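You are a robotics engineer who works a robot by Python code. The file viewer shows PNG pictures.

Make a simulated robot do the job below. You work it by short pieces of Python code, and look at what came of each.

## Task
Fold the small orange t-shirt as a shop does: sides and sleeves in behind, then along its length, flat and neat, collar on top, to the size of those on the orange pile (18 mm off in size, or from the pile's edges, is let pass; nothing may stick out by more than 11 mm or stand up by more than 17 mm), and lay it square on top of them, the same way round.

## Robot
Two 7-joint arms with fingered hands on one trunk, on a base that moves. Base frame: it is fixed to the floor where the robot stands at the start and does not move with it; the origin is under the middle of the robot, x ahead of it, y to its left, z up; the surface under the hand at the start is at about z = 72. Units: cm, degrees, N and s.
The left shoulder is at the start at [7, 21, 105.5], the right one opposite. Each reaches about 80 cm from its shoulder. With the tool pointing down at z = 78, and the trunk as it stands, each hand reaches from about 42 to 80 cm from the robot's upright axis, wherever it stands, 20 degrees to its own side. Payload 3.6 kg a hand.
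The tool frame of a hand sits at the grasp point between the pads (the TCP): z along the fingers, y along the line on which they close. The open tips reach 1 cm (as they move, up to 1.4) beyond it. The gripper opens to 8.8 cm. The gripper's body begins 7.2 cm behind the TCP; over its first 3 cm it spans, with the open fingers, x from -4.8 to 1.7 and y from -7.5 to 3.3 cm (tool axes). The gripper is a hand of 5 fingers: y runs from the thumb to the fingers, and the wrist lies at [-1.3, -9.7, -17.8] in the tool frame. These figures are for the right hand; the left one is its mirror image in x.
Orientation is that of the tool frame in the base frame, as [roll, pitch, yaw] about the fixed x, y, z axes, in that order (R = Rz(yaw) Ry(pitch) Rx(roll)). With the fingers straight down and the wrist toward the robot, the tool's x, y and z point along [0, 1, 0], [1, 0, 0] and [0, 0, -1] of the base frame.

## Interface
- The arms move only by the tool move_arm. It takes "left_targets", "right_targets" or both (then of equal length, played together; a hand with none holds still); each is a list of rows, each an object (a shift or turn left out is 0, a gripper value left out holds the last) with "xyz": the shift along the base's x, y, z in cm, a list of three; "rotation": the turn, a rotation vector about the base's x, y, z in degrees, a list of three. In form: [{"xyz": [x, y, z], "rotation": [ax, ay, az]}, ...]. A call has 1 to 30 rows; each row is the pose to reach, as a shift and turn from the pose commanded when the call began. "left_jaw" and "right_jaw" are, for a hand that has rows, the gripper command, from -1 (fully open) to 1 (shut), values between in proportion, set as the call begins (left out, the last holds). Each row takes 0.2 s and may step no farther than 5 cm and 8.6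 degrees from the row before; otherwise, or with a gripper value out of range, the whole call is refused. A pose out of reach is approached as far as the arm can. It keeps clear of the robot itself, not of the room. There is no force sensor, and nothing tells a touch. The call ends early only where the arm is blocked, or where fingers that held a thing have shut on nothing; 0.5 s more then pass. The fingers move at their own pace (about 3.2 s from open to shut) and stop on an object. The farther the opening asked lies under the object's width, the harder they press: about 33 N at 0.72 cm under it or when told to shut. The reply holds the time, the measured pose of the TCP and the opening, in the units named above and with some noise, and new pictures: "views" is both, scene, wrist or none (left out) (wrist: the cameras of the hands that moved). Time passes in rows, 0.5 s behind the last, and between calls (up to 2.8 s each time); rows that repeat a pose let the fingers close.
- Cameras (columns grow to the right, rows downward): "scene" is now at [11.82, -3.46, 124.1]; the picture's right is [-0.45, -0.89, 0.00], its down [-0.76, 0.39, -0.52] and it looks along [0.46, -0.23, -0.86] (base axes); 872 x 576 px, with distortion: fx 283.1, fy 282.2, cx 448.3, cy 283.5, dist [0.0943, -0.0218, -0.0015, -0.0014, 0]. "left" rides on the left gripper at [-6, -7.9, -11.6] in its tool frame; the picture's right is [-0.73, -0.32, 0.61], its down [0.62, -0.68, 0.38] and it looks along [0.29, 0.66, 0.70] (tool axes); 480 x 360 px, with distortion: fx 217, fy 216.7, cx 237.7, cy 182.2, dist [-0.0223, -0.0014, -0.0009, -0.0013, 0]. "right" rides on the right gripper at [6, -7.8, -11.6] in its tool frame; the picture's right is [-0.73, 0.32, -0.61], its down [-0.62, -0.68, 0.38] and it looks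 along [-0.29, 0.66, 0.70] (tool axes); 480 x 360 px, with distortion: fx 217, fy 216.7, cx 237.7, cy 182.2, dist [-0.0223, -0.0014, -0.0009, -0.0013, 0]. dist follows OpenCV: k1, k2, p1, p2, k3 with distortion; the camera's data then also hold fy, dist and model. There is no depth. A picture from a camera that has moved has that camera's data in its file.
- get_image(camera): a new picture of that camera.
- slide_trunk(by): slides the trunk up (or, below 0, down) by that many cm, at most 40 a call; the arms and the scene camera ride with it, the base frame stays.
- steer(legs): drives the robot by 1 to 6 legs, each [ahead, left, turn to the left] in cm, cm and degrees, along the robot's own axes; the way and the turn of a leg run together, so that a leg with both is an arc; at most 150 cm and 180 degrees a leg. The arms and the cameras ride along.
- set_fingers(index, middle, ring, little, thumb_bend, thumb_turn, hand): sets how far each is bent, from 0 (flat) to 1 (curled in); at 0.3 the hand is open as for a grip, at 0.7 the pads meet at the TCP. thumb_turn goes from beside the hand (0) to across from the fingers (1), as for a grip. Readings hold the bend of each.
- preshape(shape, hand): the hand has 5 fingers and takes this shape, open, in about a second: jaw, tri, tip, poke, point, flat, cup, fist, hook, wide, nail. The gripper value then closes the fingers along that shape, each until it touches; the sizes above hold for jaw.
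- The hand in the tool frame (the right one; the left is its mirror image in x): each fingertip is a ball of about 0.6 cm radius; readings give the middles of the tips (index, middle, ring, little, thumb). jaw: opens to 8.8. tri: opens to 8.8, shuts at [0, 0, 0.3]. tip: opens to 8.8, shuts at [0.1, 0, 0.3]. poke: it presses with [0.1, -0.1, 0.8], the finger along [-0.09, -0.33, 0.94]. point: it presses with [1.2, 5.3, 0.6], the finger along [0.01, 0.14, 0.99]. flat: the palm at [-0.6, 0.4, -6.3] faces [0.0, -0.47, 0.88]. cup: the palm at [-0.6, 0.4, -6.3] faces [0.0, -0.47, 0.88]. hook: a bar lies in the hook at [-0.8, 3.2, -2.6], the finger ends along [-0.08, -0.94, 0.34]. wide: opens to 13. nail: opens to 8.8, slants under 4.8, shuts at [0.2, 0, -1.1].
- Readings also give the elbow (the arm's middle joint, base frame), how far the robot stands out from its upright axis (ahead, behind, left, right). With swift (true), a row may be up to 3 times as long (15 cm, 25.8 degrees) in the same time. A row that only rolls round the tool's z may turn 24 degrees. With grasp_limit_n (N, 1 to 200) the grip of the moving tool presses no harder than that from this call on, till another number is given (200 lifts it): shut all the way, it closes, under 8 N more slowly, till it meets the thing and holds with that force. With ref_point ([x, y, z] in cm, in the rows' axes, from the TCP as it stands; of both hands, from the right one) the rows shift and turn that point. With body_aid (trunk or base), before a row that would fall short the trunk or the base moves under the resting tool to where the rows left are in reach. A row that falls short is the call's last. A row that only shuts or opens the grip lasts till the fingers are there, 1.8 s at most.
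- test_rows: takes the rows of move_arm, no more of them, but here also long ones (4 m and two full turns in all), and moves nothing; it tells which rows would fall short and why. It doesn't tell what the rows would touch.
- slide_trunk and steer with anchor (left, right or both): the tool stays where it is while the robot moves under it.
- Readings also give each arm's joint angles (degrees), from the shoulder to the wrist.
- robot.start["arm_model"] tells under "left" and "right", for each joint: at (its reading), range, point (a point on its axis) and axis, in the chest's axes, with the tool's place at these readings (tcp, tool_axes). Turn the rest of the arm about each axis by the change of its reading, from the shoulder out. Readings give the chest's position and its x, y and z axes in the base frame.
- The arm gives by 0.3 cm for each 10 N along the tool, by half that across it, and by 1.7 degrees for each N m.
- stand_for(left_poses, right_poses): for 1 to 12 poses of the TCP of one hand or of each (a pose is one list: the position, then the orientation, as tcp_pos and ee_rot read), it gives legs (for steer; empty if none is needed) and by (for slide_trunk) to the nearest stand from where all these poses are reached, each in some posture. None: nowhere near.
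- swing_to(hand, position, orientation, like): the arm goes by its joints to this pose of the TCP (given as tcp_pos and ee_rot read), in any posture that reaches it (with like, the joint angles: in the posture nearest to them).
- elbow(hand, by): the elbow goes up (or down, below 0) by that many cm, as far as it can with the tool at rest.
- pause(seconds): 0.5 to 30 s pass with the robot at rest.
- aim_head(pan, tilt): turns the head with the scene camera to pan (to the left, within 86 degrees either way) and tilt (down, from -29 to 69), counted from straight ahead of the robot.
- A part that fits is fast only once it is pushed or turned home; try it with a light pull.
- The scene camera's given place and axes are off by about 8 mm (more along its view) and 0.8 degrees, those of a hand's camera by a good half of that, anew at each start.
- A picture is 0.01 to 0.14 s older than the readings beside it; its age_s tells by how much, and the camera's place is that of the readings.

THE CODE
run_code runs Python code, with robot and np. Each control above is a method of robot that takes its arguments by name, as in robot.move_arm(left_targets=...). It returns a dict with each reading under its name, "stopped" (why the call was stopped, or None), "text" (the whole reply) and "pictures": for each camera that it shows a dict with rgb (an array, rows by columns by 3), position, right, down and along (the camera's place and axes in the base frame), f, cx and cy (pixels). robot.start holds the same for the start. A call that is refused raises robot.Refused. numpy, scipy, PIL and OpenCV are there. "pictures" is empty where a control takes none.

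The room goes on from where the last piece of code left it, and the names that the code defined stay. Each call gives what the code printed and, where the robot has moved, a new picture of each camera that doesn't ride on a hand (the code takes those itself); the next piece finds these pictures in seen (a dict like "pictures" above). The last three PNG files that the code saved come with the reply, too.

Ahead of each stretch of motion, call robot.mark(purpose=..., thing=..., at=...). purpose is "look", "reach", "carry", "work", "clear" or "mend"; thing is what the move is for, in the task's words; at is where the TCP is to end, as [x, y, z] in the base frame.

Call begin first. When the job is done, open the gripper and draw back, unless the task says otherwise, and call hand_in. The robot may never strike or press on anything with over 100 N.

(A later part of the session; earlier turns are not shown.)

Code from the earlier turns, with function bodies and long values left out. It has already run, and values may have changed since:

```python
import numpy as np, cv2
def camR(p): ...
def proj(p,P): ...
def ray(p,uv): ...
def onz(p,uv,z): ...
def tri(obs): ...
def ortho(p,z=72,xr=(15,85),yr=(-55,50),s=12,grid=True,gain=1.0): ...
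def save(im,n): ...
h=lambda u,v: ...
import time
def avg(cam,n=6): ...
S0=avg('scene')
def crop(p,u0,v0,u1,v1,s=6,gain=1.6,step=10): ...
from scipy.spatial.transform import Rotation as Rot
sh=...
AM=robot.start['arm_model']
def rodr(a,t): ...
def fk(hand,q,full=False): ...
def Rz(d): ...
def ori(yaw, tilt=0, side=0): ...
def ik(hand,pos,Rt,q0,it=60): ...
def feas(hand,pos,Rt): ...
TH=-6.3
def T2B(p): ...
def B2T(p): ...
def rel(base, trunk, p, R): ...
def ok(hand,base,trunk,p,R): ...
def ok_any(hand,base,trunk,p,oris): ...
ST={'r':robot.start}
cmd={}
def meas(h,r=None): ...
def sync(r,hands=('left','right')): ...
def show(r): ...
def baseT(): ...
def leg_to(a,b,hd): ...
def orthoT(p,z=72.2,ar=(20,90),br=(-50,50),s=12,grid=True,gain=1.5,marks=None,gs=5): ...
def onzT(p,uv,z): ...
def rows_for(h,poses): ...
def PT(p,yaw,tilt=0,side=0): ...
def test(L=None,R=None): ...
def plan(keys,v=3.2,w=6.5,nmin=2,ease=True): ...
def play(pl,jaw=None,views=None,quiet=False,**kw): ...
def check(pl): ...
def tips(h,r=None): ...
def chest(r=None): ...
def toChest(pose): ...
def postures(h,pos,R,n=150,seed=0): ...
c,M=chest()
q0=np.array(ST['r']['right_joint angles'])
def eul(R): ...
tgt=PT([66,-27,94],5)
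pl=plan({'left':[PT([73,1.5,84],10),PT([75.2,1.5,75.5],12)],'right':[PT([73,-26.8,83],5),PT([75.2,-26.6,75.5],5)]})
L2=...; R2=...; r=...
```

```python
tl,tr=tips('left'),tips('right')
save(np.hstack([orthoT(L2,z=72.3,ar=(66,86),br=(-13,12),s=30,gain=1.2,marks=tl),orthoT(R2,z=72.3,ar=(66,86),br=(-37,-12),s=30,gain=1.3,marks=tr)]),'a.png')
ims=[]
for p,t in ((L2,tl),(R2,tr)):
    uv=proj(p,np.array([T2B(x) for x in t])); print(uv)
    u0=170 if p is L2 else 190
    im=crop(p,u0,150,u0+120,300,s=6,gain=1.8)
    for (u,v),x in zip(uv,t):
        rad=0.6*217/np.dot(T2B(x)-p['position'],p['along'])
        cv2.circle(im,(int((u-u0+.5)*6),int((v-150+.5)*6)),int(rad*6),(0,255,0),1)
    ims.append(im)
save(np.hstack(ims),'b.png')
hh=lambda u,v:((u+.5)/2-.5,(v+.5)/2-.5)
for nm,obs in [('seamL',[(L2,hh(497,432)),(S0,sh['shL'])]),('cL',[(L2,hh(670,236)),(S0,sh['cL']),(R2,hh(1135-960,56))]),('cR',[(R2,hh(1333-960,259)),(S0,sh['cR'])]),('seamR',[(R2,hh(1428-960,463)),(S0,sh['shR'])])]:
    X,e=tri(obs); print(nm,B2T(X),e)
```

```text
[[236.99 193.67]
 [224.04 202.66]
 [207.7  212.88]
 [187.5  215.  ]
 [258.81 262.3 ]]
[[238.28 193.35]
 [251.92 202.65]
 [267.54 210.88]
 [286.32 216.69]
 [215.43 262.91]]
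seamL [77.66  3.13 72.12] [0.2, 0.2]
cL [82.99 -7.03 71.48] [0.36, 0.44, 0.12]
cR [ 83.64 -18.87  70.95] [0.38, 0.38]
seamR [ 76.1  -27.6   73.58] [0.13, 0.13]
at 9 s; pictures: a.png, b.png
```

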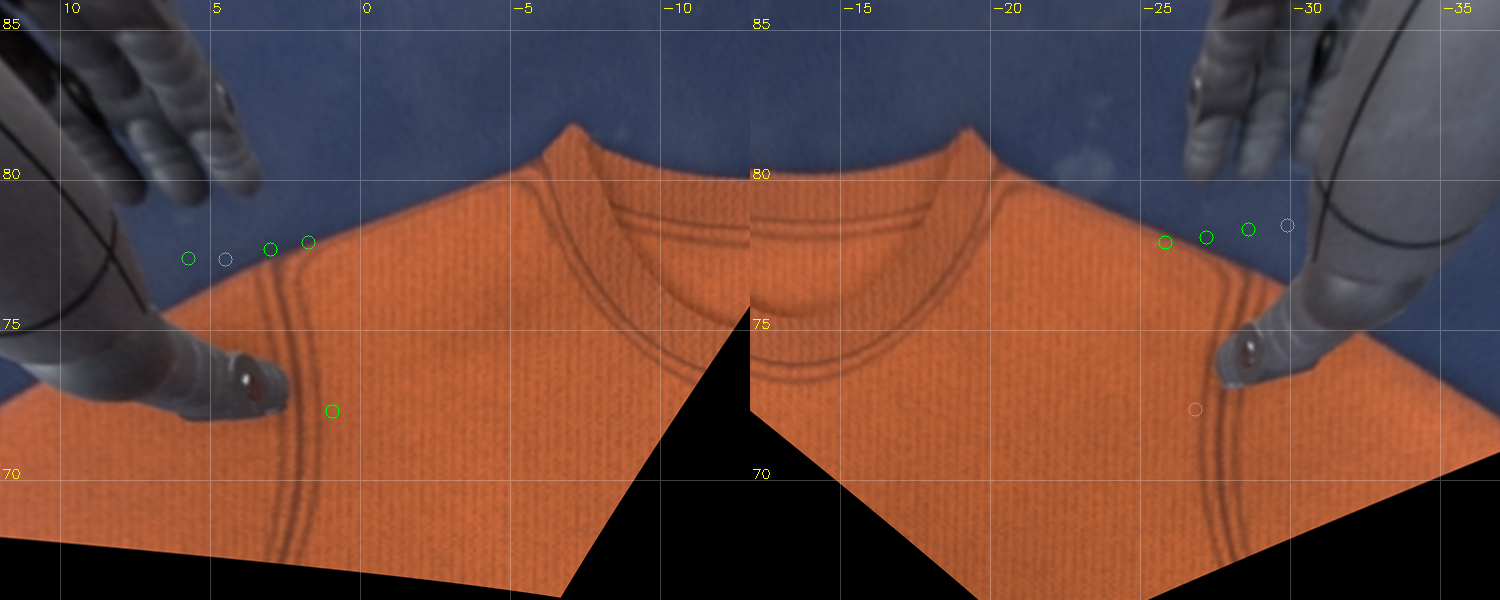

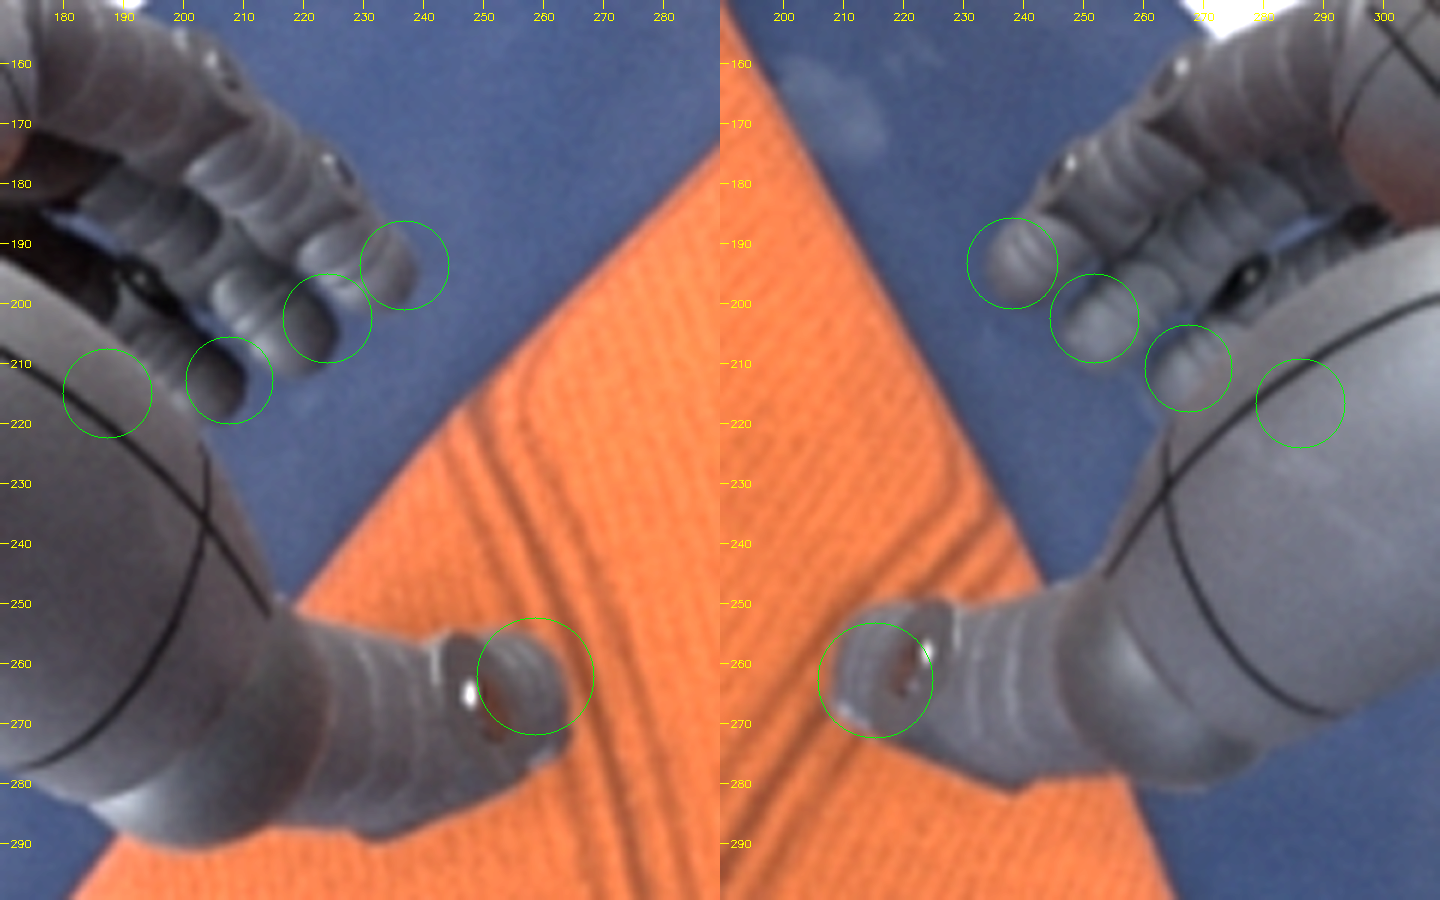

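```python
def state(h,r=None):
    r=r or ST['r']; t=np.array(r[h+'_fingertips']); return 'dz %.2f tipz %s bend %s rot %s'%(r[h+'_tcp_pos'][2]-cmd[h][0][2],tips(h,r)[[0,1,2,4],2],r[h+'_bend'],r[h+'_ee_rot'])
GL=lambda z:PT([74.6,1.4,z],12,2); GR=lambda z:PT([74.5,-26.6,z],5,1)
r=play(plan({'left':[GL(73.5)],'right':[GR(73.5)]},v=1.0),quiet=True)
print(73.5,state('left'),'\n    ',state('right'))
for z in (73.2,72.9):
    r=play({'left':[GL(z)],'right':[GR(z)]},quiet=True); print(z,state('left'),'\n    ',state('right'))
def wr(n=3,name='a.png'):
    global Lc,Rc
    Lc=avg('left',n);Rc=avg('right',n)
    save(np.hstack([np.clip(cv2.resize(p['rgb'],None,fx=2,fy=2,interpolation=cv2.INTER_CUBIC)*1.25,0,255).astype(np.uint8) for p in (Lc,Rc)]),name)
wr()
```

```text
73.5 dz 0.08 tipz [73.22 73.37 73.71 73.36] bend [0.5, 0.5, 0.5, 0.5, 0.51, 1.0] rot [178.0, 0.1, 95.5] 
     dz 0.07 tipz [73.21 73.37 73.68 73.25] bend [0.5, 0.5, 0.5, 0.5, 0.52, 1.0] rot [179.1, 0.2, 89.0]
73.2 dz 0.08 tipz [72.91 73.06 73.41 73.06] bend [0.5, 0.5, 0.5, 0.5, 0.5, 1.0] rot [178.1, 0.1, 95.5] 
     dz 0.08 tipz [72.92 73.08 73.39 72.96] bend [0.5, 0.5, 0.5, 0.5, 0.52, 1.0] rot [179.1, 0.2, 89.0]
72.9 dz 0.29 tipz [72.82 72.97 73.32 72.97] bend [0.5, 0.5, 0.5, 0.5, 0.5, 1.0] rot [178.1, 0.1, 95.5] 
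     dz 0.25 tipz [72.79 72.95 73.26 72.83] bend [0.5, 0.5, 0.5, 0.5, 0.52, 1.0] rot [179.1, 0.2, 89.0]
at 12 s; pictures: scene, a.png
```

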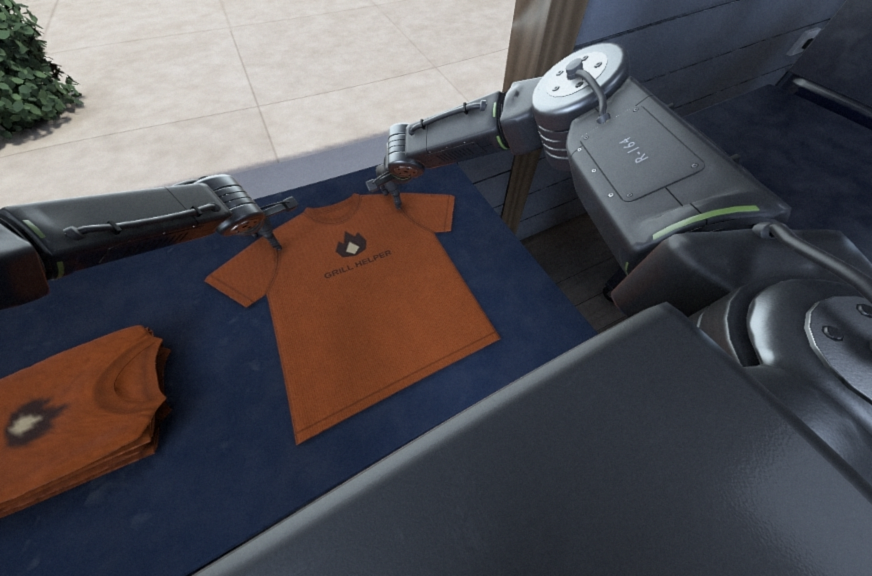

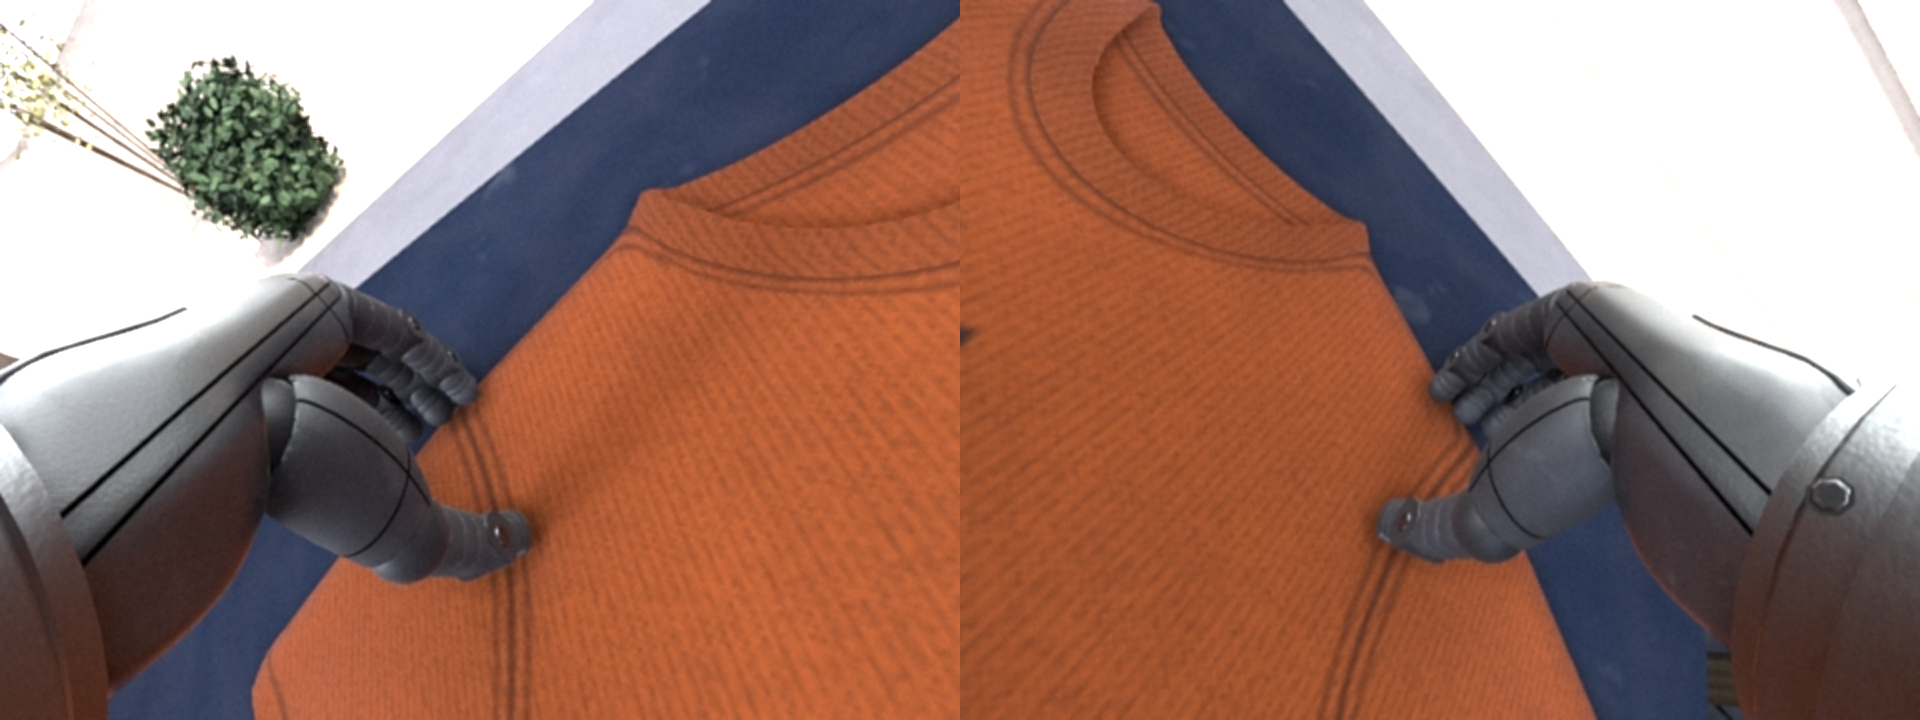

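```python
r=play({'left':[GL(72.9)]*9,'right':[GR(72.9)]*9},jaw=1.0)
print(state('left'),'\n',state('right')); print(r['left_fingertips'],r['right_fingertips'])
wr()
```

```text
t 15.6 stopped None base [5.92, -10.85, -6.4] chest [6.13, -10.92, 105.35]
  left T [74.49  1.47 73.31] err [-0.1   0.08  0.41] rot [177.9, 0.1, 95.5] open 0.0 q [92.1, 16.6, -124.5, 67.9, 59.4, -47.2, 87.3] elb [45.9, 12.3, 104.8]
  right T [ 74.46 -26.53  73.18] err [-0.03  0.07  0.28] rot [179.0, 0.2, 89.0] open 0.0 q [89.9, 27.1, -119.4, 69.4, 64.2, -35.4, 59.5] elb [37.5, -47.4, 103.9]
dz 0.41 tipz [72.97 72.96 73.23 72.94] bend [0.7, 0.71, 0.72, 0.72, 0.69, 1.0] rot [177.9, 0.1, 95.5] 
 dz 0.28 tipz [72.83 72.82 73.2  72.88] bend [0.7, 0.7, 0.72, 0.72, 0.7, 1.0] rot [179.0, 0.2, 89.0]
[[-0.57, 0.12, 0.35], [1.01, 0.13, 0.35], [2.36, -0.11, 0.07], [3.48, -0.06, -1.05], [0.05, -1.02, 0.33]] [[0.56, 0.2, 0.35], [-1.01, 0.39, 0.37], [-2.3, -0.21, -0.02], [-3.57, 0.06, -0.93], [0.03, -0.99, 0.28]]
at 16 s; pictures: scene, a.png
```

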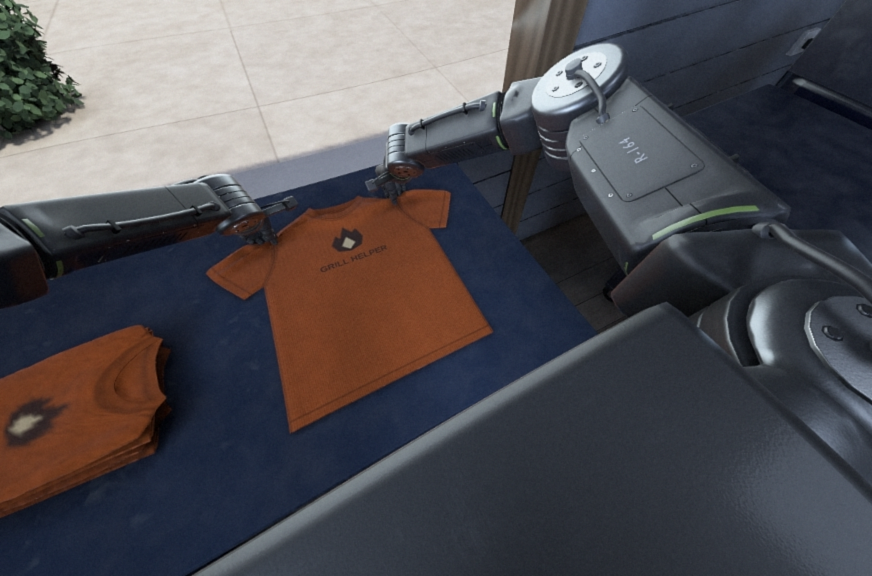

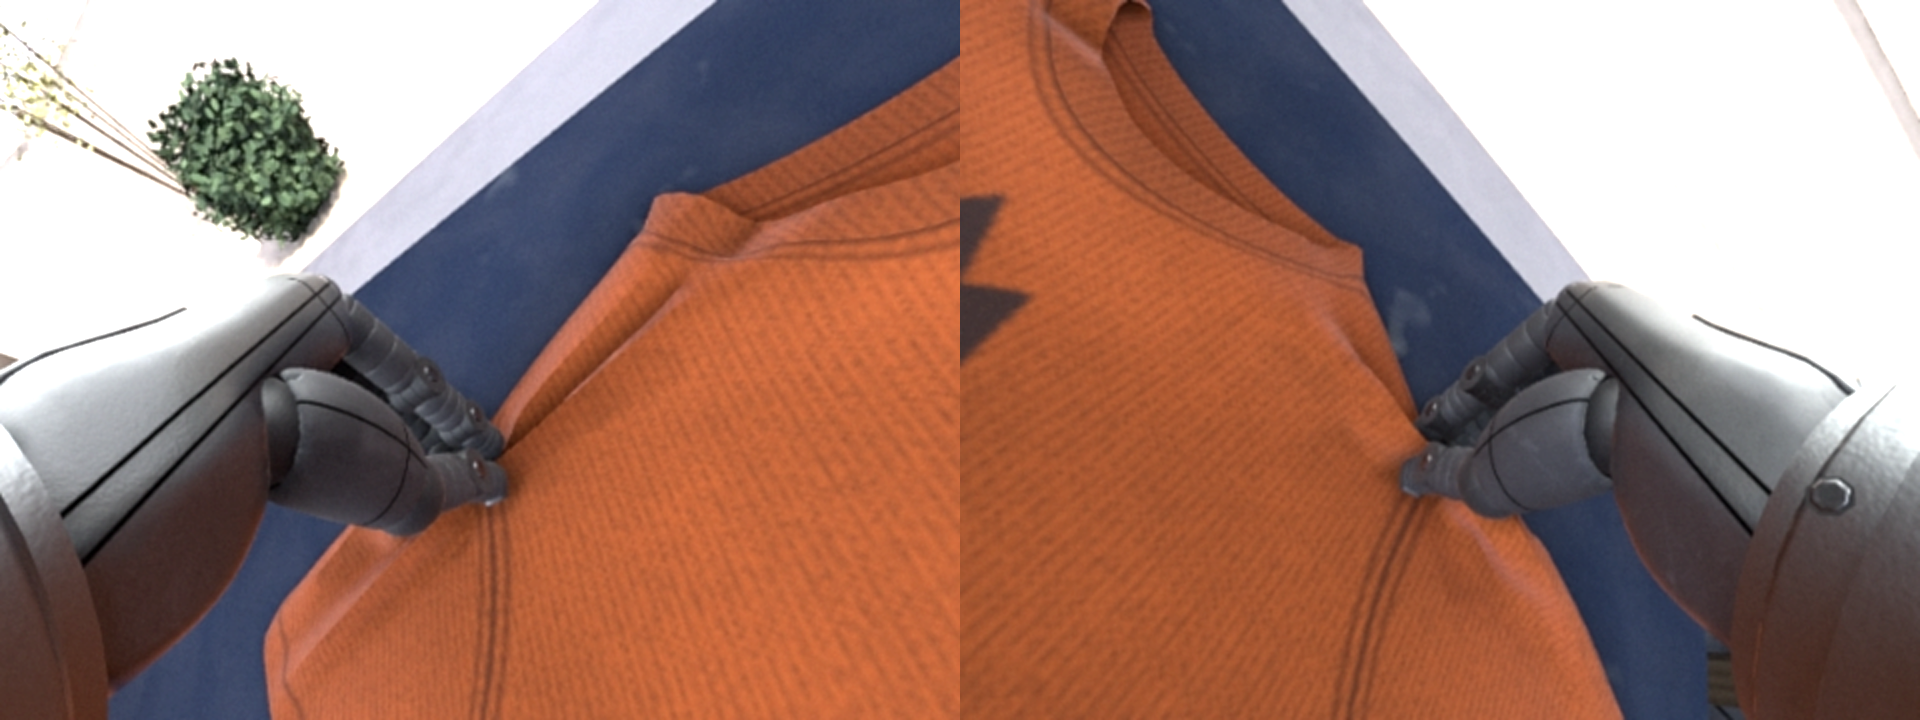

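```python
robot.mark(purpose='work',thing='turn the small orange t-shirt face down',at=T2B([68,9,74]).tolist())
r=play(plan({'left':[PT([73,1.4,79],10,4)],'right':[PT([73,-26.6,79],3,3)]},v=1.3))
print(r['left_fingertips'],r['right_fingertips'])
wr()
```

```text
t 17.4 stopped None base [5.92, -10.85, -6.4] chest [6.27, -10.94, 105.44]
  left T [72.89  1.43 79.1 ] err [-0.1   0.04  0.1 ] rot [176.0, 0.2, 94.0] open 0.0 q [99.5, 22.1, -122.6, 80.6, 57.5, -52.5, 89.3] elb [45.3, 15.2, 108.8]
  right T [ 72.99 -26.57  79.06] err [-0.01  0.03  0.06] rot [177.0, 0.3, 87.2] open 0.0 q [97.5, 32.4, -118.8, 81.8, 60.1, -42.2, 66.7] elb [35.9, -49.8, 107.6]
[[-0.54, 0.2, 0.39], [1.01, 0.13, 0.35], [2.26, -0.18, 0.1], [3.48, -0.06, -1.05], [-0.02, -0.91, 0.3]] [[0.56, 0.2, 0.35], [-1.01, 0.39, 0.37], [-2.3, -0.21, -0.02], [-3.57, 0.06, -0.93], [0.03, -0.99, 0.28]]
at 17 s; pictures: scene, a.png
```

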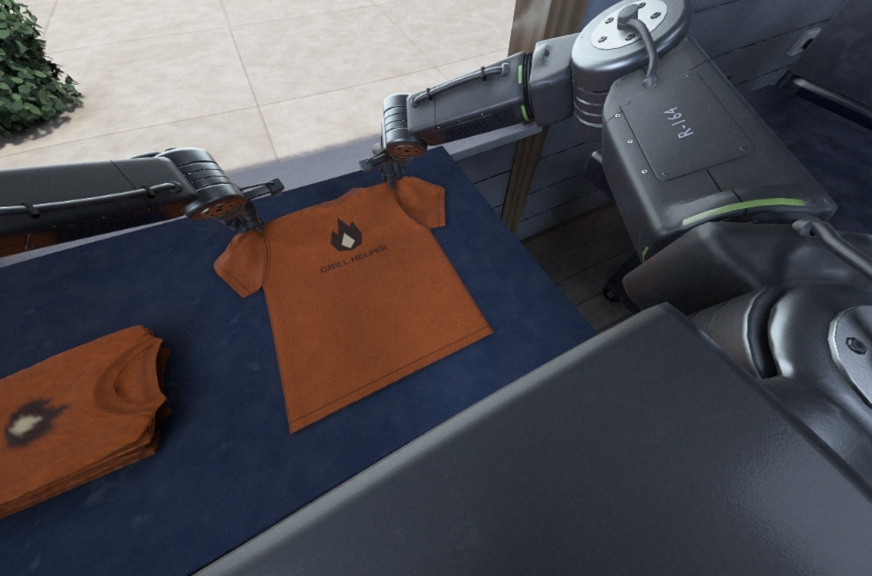

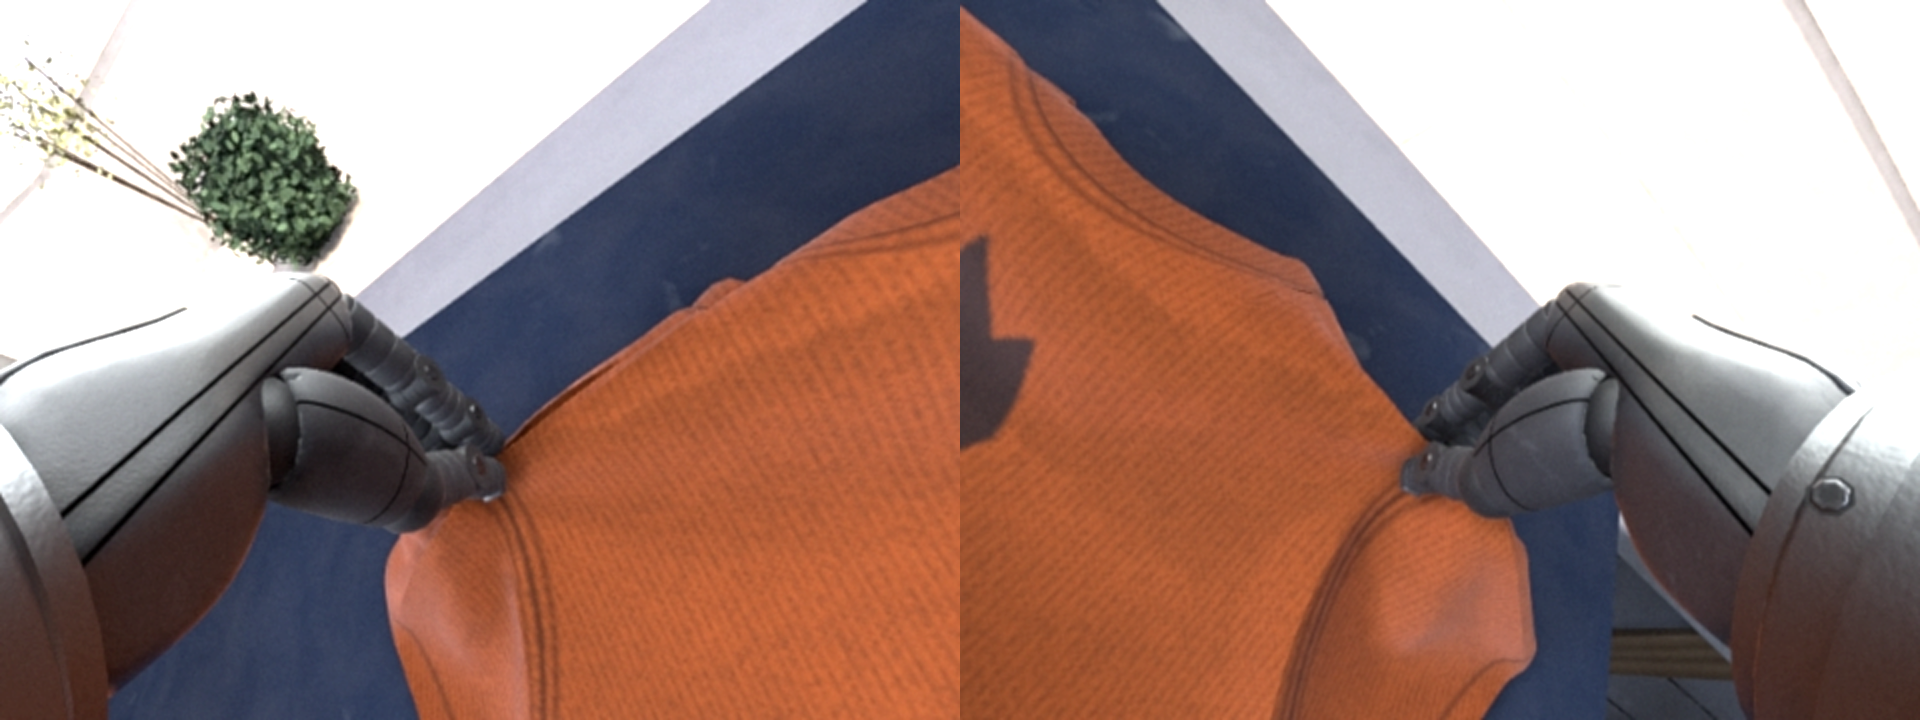

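```python
def ik_m(h,pos,R,q0,m=6):
    rg=np.array(AM[h]['range']); sv=AM[h]['range']; AM[h]['range']=np.c_[rg[:,0]+m-3,rg[:,1]-m+3].tolist()
    try: return ik(h,pos,R,q0,40)
    finally: AM[h]['range']=sv
NS=[[97,32,-118,82,60,-42,66],[90,30,-110,80,110,-50,0],[80,40,-100,70,130,-50,-30],[110,30,-135,80,150,-50,-20]]
def best(h,base,tr,p,yaw0,tilt0=0,top=2):
    c=[(abs(dy)*0.8+abs(tl-tilt0)*0.5+abs(sd),yaw0+dy,tl,sd) for dy in (0,10,20,30,45) for tl in (-20,-10,0,15,30) for sd in (0,10,20,30)]
    out=[]
    for cost,y,tl,sd in sorted(c):
        P,R=rel(base,tr,p,ori(y,tl,sd))
        for s in NS[1:3]:
            q,e=ik_m(h,P,R,s)
            if e<0.1 and q[3]>22: out.append(((y,tl,sd),q.round().astype(int).tolist())); break
        if len(out)>=top: break
    return out
t=time.time()
for base in [(4,0,-25),(2,0,-35)]:
    for tr,d,z in [(33,-36,117),(33,-15,96),(14,-36,96),(14,-14,74)]:
        print(base,tr,d,z,'\n   L',best('left',base,tr,[67,d,z],-78,top=1),'\n   R',best('right',base,tr,[39,d,z],-85,top=2))
print(time.time()-t)
```

```text
(4, 0, -25) 33 -36 117 
   L [((-78, 30, 0), [74, 5, -75, 37, 117, -28, -53])] 
   R [((-85, 0, 0), [127, 20, -141, 117, 84, -75, 146]), ((-85, -10, 0), [123, 31, -134, 116, 86, -75, 138])]
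(4, 0, -25) 33 -15 96 
   L [((-78, 0, 0), [67, 22, -97, 46, 114, -34, -48])] 
   R [((-85, -20, 0), [80, 6, -123, 98, 68, -75, 162]), ((-75, -10, 0), [87, -5, -133, 98, 69, -74, 163])]
(4, 0, -25) 14 -36 96 
   L [((-78, 30, 0), [72, 3, -73, 34, 118, -29, -58])] 
   R [((-85, 0, 0), [123, 20, -141, 117, 82, -75, 148]), ((-85, -10, 0), [119, 31, -134, 115, 83, -75, 139])]
(4, 0, -25) 14 -14 74 
   L [((-78, 0, 0), [63, 20, -93, 38, 117, -35, -56])] 
   R [((-85, -20, 0), [75, 4, -122, 93, 64, -75, 161]), ((-75, -10, 0), [81, -7, -133, 92, 66, -74, 163])]
(2, 0, -35) 33 -36 117 
   L [((-78, 15, 0), [83, 16, -91, 40, 114, -36, -34])] 
   R [((-85, 0, 0), [120, 8, -133, 103, 87, -75, 138]), ((-85, -10, 0), [116, 16, -127, 101, 88, -75, 130])]
(2, 0, -35) 33 -15 96 
   L [((-78, 0, 0), [67, 38, -99, 54, 118, -30, -47])] 
   R [((-85, -20, 0), [80, -8, -122, 84, 72, -73, 151]), ((-75, -10, 0), [84, -16, -130, 84, 71, -74, 151])]
(2, 0, -35) 14 -36 96 
   L [((-78, 15, 0), [81, 15, -90, 38, 115, -35, -37])] 
   R [((-85, 0, 0), [117, 8, -133, 102, 84, -75, 139]), ((-85, -10, 0), [112, 16, -126, 100, 85, -75, 131])]
(2, 0, -35) 14 -14 74 
   L [((-78, 0, 0), [62, 36, -95, 48, 121, -30, -54])] 
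   R [((-85, -20, 0), [74, -10, -123, 78, 69, -73, 150]), ((-75, -10, 0), [77, -17, -131, 78, 67, -74, 150])]
0.8111882209777832
at 17 s; pictures: none, as the robot has not moved
```

```python
def trunk_now(): return 35.0-ST['r']['trunk travel left (down, up)'][1]
def emu(base,tr,p,o):
    P,R=rel(base,tr,p,ori(*o)); b=baseT(); M=Rz(b[2])
    return T2B(M@P+[b[0],b[1],105.45+trunk_now()]),Rz(TH)@M@R
def pair(c,rot,sp=28.1):
    d=Rz(rot)@np.array([0,sp/2,0]); return np.array(c,float)+d,np.array(c,float)-d
def emutest(seq):
    L=[emu(b,t,pl_,ol) for b,t,pl_,ol,pr_,or_ in seq]; R=[emu(b,t,pr_,or_) for b,t,pl_,ol,pr_,or_ in seq]
    r=robot.test_rows(left_targets=rows_for('left',L),right_targets=rows_for('right',R)); print([l for l in r['text'].split('\n') if 'fingertips' not in l])
def K(base,tr,c,rot,ol,or_):
    a,b=pair(c,rot); return (base,tr,a,ol,b,or_)
B0=tuple(baseT())
for hd,ba in ((-25,4),(-32,2.5)):
  for yR,tR,sR in ((-75,-10,5),(-65,-5,10),(-55,0,10)):
    B1=(ba,-4,hd);B2=(ba,19,hd)
    seq=[K(B0,0,(66,-14,86),-10,(0,15,0),(-5,10,0)),
         K(B1,33,(55,-38,117),-62,(-55,20,0),(-55,0,0)),
         K(B1,33,(53,-40,117),-90,(-78,30,0),(-80,0,10)),
         K(B1,33,(53,-29,107),-90,(-78,20,0),(yR-5,tR+5,sR)),
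         K(B1,33,(53,-18,96),-90,(-78,10,0),(yR,tR,sR)),
         K(B2,33,(53,-18,96),-90,(-78,25,0),(yR,tR,sR)),
         K(B2,14,(53,-18,96),-90,(-78,25,0),(yR,tR,sR)),
         K(B2,14,(53,-7,85),-90,(-78,20,0),(yR,tR,sR)),
         K(B2,14,(53,4,74.5),-90,(-78,15,0),(yR,tR,sR))]
    print(hd,yR,tR,sR); emutest(seq)
```

```text
-25 -75 -10 5
['left hand would fall short: row 6, 7 (row 6: the arm is stretched; short by 11.4 cm and 7.0 degrees; another posture of the arm reaches the last pose; with body_aid the robot looks for a place from which the rows are in reach)']
-25 -65 -5 10
['left hand would fall short: row 6, 7 (row 6: the arm is stretched; short by 11.4 cm and 7.0 degrees; another posture of the arm reaches the last pose; with body_aid the robot looks for a place from which the rows are in reach)']
-25 -55 0 10
['left hand would fall short: row 6, 7 (row 6: the arm is stretched; short by 11.4 cm and 7.0 degrees; another posture of the arm reaches the last pose; with body_aid the robot looks for a place from which the rows are in reach)']
-32 -75 -10 5
['left hand would fall short: row 6, 7 (row 6: the arm is stretched; short by 9.1 cm and 6.0 degrees; another posture of the arm reaches the last pose; with body_aid the robot looks for a place from which the rows are in reach)']
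-32 -65 -5 10
['left hand would fall short: row 6, 7 (row 6: the arm is stretched; short by 9.1 cm and 6.0 degrees; another posture of the arm reaches the last pose; with body_aid the robot looks for a place from which the rows are in reach)']
-32 -55 0 10
['left hand would fall short: row 6, 7 (row 6: the arm is stretched; short by 9.1 cm and 6.0 degrees; another posture of the arm reaches the last pose; with body_aid the robot looks for a place from which the rows are in reach)']
at 18 s; pictures: scene
```

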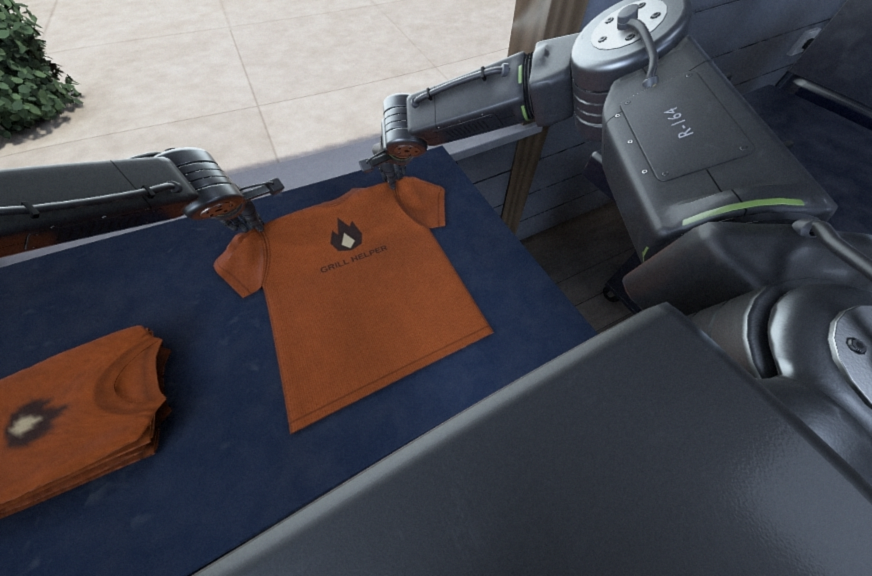

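```python
for hd,ba,b1,b2 in ((-25,4,-4,16),(-25,4,-2,8),(-25,4,-2,-2),(-32,2.5,0,16),(-32,2.5,0,0)):
  for yR,tR,sR in ((-75,-10,5),(-62,-10,12)):
    B1=(ba,b1,hd);B2=(ba,b2,hd)
    seq=[K(B0,0,(66,-14,86),-10,(0,15,0),(-5,10,0)),
         K(B1,33,(55,-38,117),-62,(-55,20,0),(-55,0,0)),
         K(B1,33,(53,-40,117),-90,(-78,30,0),(-80,0,10)),
         K(B1,33,(53,-29,107),-90,(-78,20,0),(yR-5,tR+5,sR)),
         K(B1,33,(53,-18,96),-90,(-78,15,0),(yR,tR,sR)),
         K(B1,14,(53,-18,96),-90,(-78,15,0),(yR,tR,sR)),
         K(B2,14,(53,-18,96),-90,(-78,15,0),(yR,tR,sR)),
         K(B2,14,(53,-7,85),-90,(-78,15,0),(yR,tR,sR)),
         K(B2,14,(53,4,74.5),-90,(-78,15,0),(yR,tR,sR))]
    print(hd,b1,b2,yR,tR,sR); emutest(seq)
```

```text
-25 -4 16 -75 -10 5
['every row is in reach']
-25 -4 16 -62 -10 12
['every row is in reach']
-25 -2 8 -75 -10 5
['every row is in reach']
-25 -2 8 -62 -10 12
['every row is in reach']
-25 -2 -2 -75 -10 5
['right hand would fall short: row 9 (row 9: joint 2, 6, 7 at its end (1 is at the shoulder); short by 11.0 cm and 0.0 degrees; no clear posture reaches the last pose from here; it does with the base 0.0 cm ahead and 10.0 to the left; it does with the tool turned by [25.0, 17.0, 3.0] degrees about the base axes; with body_aid the robot looks for a place from which the rows are in reach)']
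-25 -2 -2 -62 -10 12
['right hand would fall short: row 9 (row 9: joint 2, 6 at its end (1 is at the shoulder); short by 6.8 cm and 0.0 degrees; no clear posture reaches the last pose from here; it does with the base 0.0 cm ahead and 10.0 to the left; it does with the tool turned by [10.0, 11.0, 3.0] degrees about the base axes; with body_aid the robot looks for a place from which the rows are in reach)']
-32 0 16 -75 -10 5
['every row is in reach']
-32 0 16 -62 -10 12
['every row is in reach']
-32 0 0 -75 -10 5
['right hand would fall short: row 9 (row 9: joint 2, 6 at its end (1 is at the shoulder); short by 12.9 cm and 0.0 degrees; no clear posture reaches the last pose from here; it does with the base -7.1 cm ahead and 7.1 to the left and the trunk moved by -15.0; it does with the tool turned by [23.0, 20.0, 3.0] degrees about the base axes; with body_aid the robot looks for a place from which the rows are in reach)']
-32 0 0 -62 -10 12
['right hand would fall short: row 9 (row 9: joint 2, 6 at its end (1 is at the shoulder); short by 7.4 cm and 0.0 degrees; no clear posture reaches the last pose from here; it does with the base 0.0 cm ahead and 10.0 to the left; it does with the tool turned by [9.0, 12.0, 3.0] degrees about the base axes; with body_aid the robot looks for a place from which the rows are in reach)']
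at 18 s; pictures: scene
```

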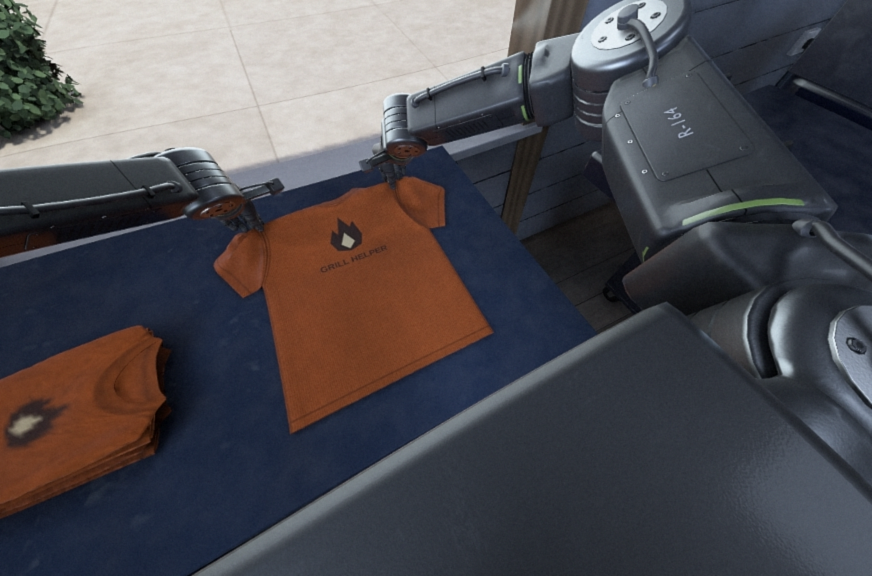

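```python
for hd,ba,b1,tr in ((-25,4,7,16),(-30,3,7,16),(-30,3,9,18),(-35,2,9,16),(-30,3,7,20)):
  for yR,tR,sR in ((-70,-10,8),):
    B1=(ba,b1,hd)
    seq=[K(B0,0,(64,-14,98),-10,(-5,35,0),(-5,25,0)),
         K(B1,tr,(56,-34,117),-62,(-55,45,0),(-45,10,10)),
         K(B1,tr,(53,-39,117),-90,(-72,52,0),(-62,0,18)),
         K(B1,tr,(53,-29,107),-90,(-76,38,0),(-65,-3,15)),
         K(B1,tr,(53,-18,96),-90,(-78,25,0),(-68,-6,12)),
         K(B1,tr,(53,-7,85),-90,(-78,18,0),(yR,tR,sR)),
         K(B1,tr,(53,4,74.5),-90,(-78,15,0),(yR,tR,sR))]
    print(hd,b1,tr,yR,tR,sR); emutest(seq)
```

```text
-25 7 16 -70 -10 8
['every row is in reach']
-30 7 16 -70 -10 8
["right hand would fall short: row 7 (row 7: the arm would meet the robot's body; short by 0.5 cm and 0.0 degrees; the last pose is in reach with the trunk moved by -5.0 cm; with body_aid the robot looks for a place from which the rows are in reach)"]
-30 9 18 -70 -10 8
['left hand would fall short: row 3 (row 3: the arm is stretched; short by 0.5 cm and 1.0 degrees; another posture of the arm reaches the last pose; with body_aid the robot looks for a place from which the rows are in reach)']
-35 9 16 -70 -10 8
["right hand would fall short: row 7 (row 7: the arm would meet the robot's body; short by 1.0 cm and 0.0 degrees; the last pose is in reach with the trunk moved by -20.0 cm; with body_aid the robot looks for a place from which the rows are in reach)"]
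-30 7 20 -70 -10 8
["right hand would fall short: row 7 (row 7: the arm would meet the robot's body; short by 0.8 cm and 0.0 degrees; the last pose is in reach with the trunk moved by -10.0 cm; with body_aid the robot looks for a place from which the rows are in reach)"]
at 18 s; pictures: scene
```

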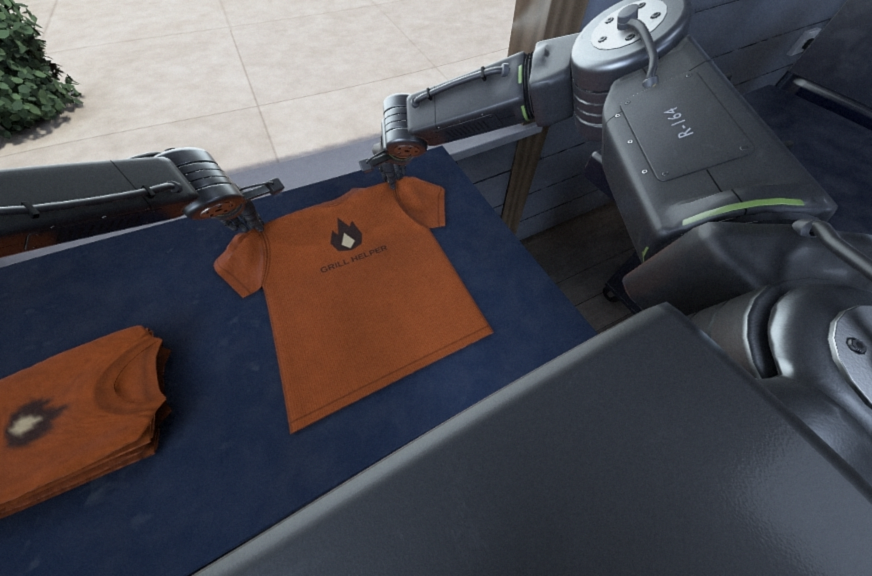

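```python
def keys2(lst,sp=28.1):
    L=[];R=[]
    for c,rot,ol,or_ in lst:
        a,b=pair(c,rot,sp); L.append(PT(a,*ol)); R.append(PT(b,*or_))
    return {'left':L,'right':R}
pl=plan(keys2([((68,-12.6,90),-4,(3,22,0),(-1,14,0)),((63,-12.6,101),-18,(-12,38,0),(-12,20,3))],28.2),v=2.6,w=5)
if check(pl):
    r=play(pl)
    r=robot.slide_trunk(by=16.0); sync(r); show(r)
    save(robot.get_image(camera='scene')['pictures']['scene']['rgb'],'b.png')
    wr(2)
```

```text
13 rows: ['every row is in reach']
t 21.7 stopped None base [5.92, -10.85, -6.4] chest [6.18, -10.9, 105.35]
  left T [ 67.26   0.92 101.09] err [-0.09  0.12  0.09] rot [142.2, 0.2, 71.5] open 0.0 q [122.0, 44.7, -120.6, 118.7, 23.4, -51.3, 99.0] elb [38.0, 26.6, 116.6]
  right T [ 58.65 -26.   101.05] err [0.01 0.01 0.05] rot [159.8, -2.8, 71.7] open 0.0 q [135.1, 44.3, -121.1, 128.9, 56.8, -75.0, 102.8] elb [26.0, -54.1, 121.1]
t 24.4 stopped None base [5.92, -10.85, -6.4] chest [6.24, -10.9, 121.39]
  left T [ 67.28   0.92 117.02] err [0. 0. 0.] rot [142.2, 0.2, 71.6] open 0.0 q [122.5, 44.5, -121.4, 118.8, 23.1, -51.2, 99.7] elb [38.0, 26.5, 132.8]
  right T [ 58.69 -26.02 117.  ] err [0. 0. 0.] rot [159.8, -2.8, 71.7] open 0.0 q [135.2, 44.3, -121.3, 129.0, 56.7, -74.9, 103.0] elb [26.0, -54.1, 137.1]
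at 25 s; pictures: scene, b.png, a.png
```

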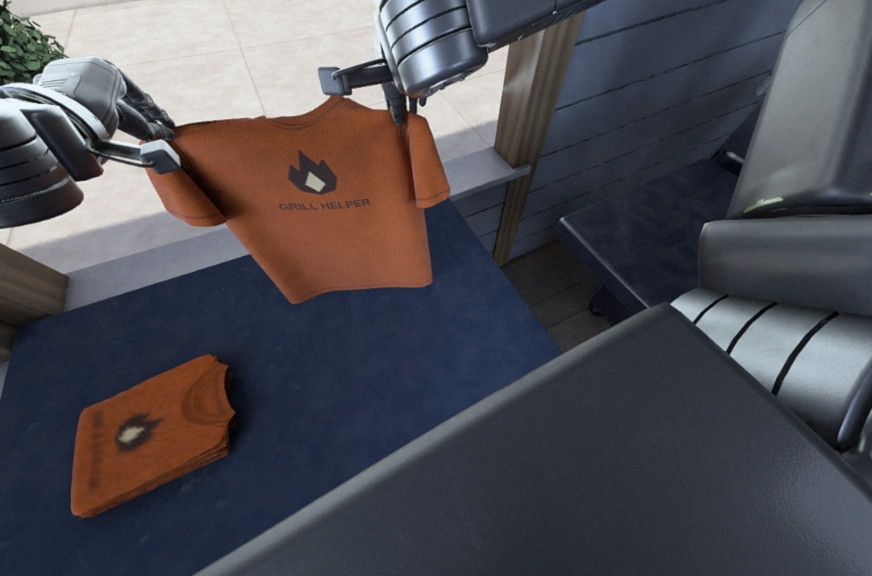

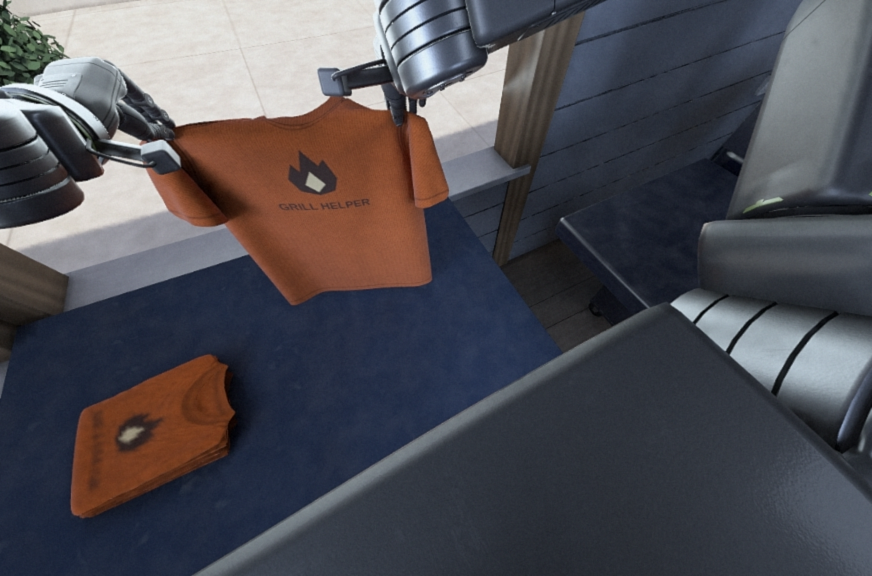

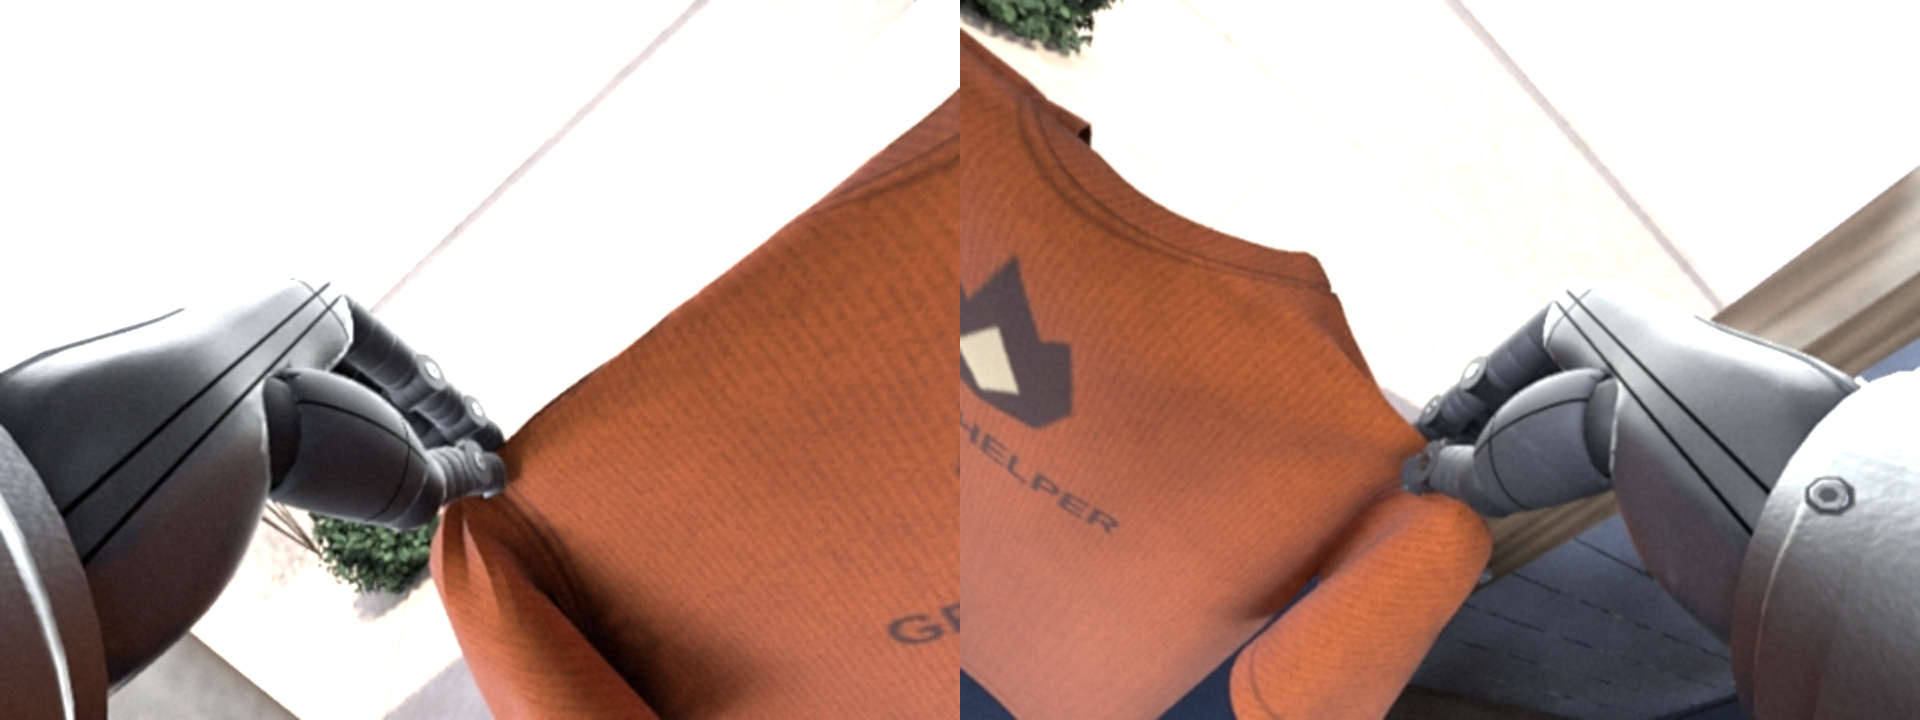

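```python
lg=leg_to(4,7,-25); print(lg)
r=robot.steer(legs=[lg]); sync(r); show(r); print(baseT())
k1=[((53,-31,117),-68,(-60,47,0),(-50,8,10)),((53,-39.5,117),-90,(-72,52,0),(-62,0,18))]
k2=[((53,-33,112.5),-90,(-75,43,0),(-64,-2,16)),((53,-17,96),-90,(-78,25,0),(-68,-6,12)),((53,-6,85),-90,(-78,18,0),(-70,-10,8)),((53,4,75.5),-90,(-78,15,0),(-70,-10,8))]
check(plan(keys2(k1+k2,28.2)))
```

```text
[-6.777866914350788, 16.184360844099437, -24.9]
t 28.2 stopped None base [4.53, 6.29, -31.4] chest [4.79, 6.15, 121.39]
  left T [ 62.99  -8.78 117.15] err [0. 0. 0.] rot [141.9, 0.2, 46.4] open 0.0 q [122.5, 44.6, -121.3, 118.9, 22.8, -51.3, 99.8] elb [49.5, 26.5, 132.8]
  right T [ 43.75 -29.57 117.12] err [0. 0. 0.] rot [159.7, -2.8, 46.5] open 0.0 q [135.3, 44.4, -121.3, 129.0, 56.8, -74.9, 102.9] elb [4.2, -41.4, 137.1]
[  3.81   6.75 -25.1 ]
31 rows: ['left hand would fall short: row 11 (row 11: the arm is stretched; short by 0.5 cm and 1.0 degrees; another posture of the arm reaches the last pose; with body_aid the robot looks for a place from which the rows are in reach)']
at 28 s; pictures: scene
```

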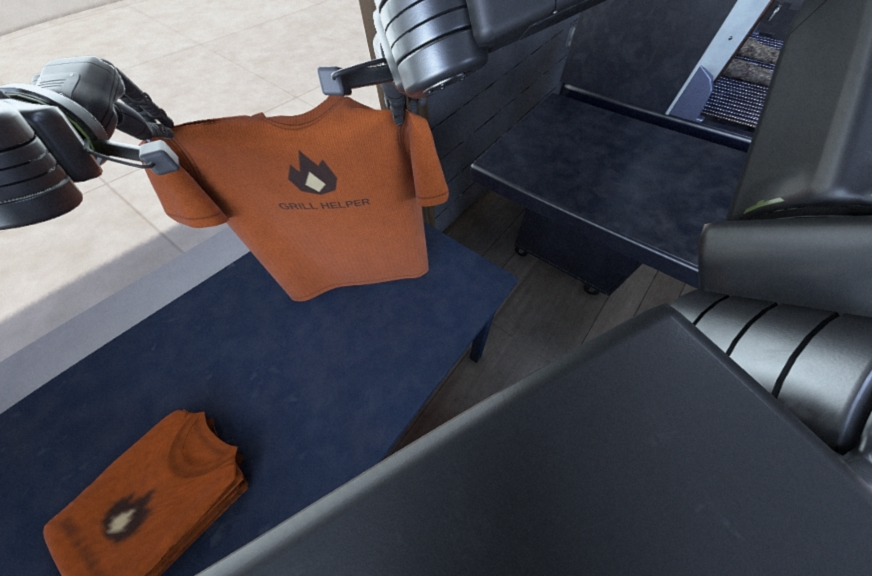

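```python
Sc=avg('scene',2)
def onplane(p,uv,P0,n):
    d=ray(p,uv); t=((P0-p['position'])@n)/(d@n); return p['position']+d*t[:,None]
a,b=cmd['left'][0],cmd['right'][0]; n=np.cross(a-b,[0,0,1]); n/=np.linalg.norm(n)
print([B2T(x) for x in onplane(Sc,[(365,286),(300,301),(428,275),(315,182)],a,n)])
k1=[((53,-31,117.5),-68,(-58,50,0),(-50,8,10)),((53,-39.5,117.5),-90,(-68,58,0),(-62,0,18))]
k2=[((53,-33,112.5),-90,(-73,47,0),(-64,-2,16)),((53,-17,96),-90,(-78,25,0),(-68,-6,12)),((53,-6,85),-90,(-78,18,0),(-70,-10,8)),((53,4,75.5),-90,(-78,15,0),(-70,-10,8))]
if check(plan(keys2(k1+k2,28.2))):
    r=play(plan(keys2(k1,28.2),v=2.4,w=5))
    wr(2)
```

```text
[array([ 54.19, -18.29,  74.71]), array([66.05, -5.48, 71.6 ]), array([ 42.73, -30.67,  75.94]), array([ 53.89, -18.61, 107.92])]
31 rows: ['every row is in reach']
t 34.7 stopped None base [4.53, 6.3, -31.4] chest [4.74, 5.85, 121.4]
  left T [ 67.13 -39.9  117.41] err [-0.01 -0.41 -0.09] rot [121.9, 0.1, 15.8] open 0.0 q [80.3, -11.7, -54.4, 23.3, -36.4, 12.3, 89.2] elb [42.1, -2.2, 118.1]
  right T [ 38.91 -39.72 117.46] err [-0.01 -0.22 -0.04] rot [-179.8, -18.0, 21.7] open 0.0 q [137.5, 63.1, -120.9, 119.4, 75.8, -75.3, 98.1] elb [-4.1, -44.0, 132.3]
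at 35 s; pictures: scene, a.png
```

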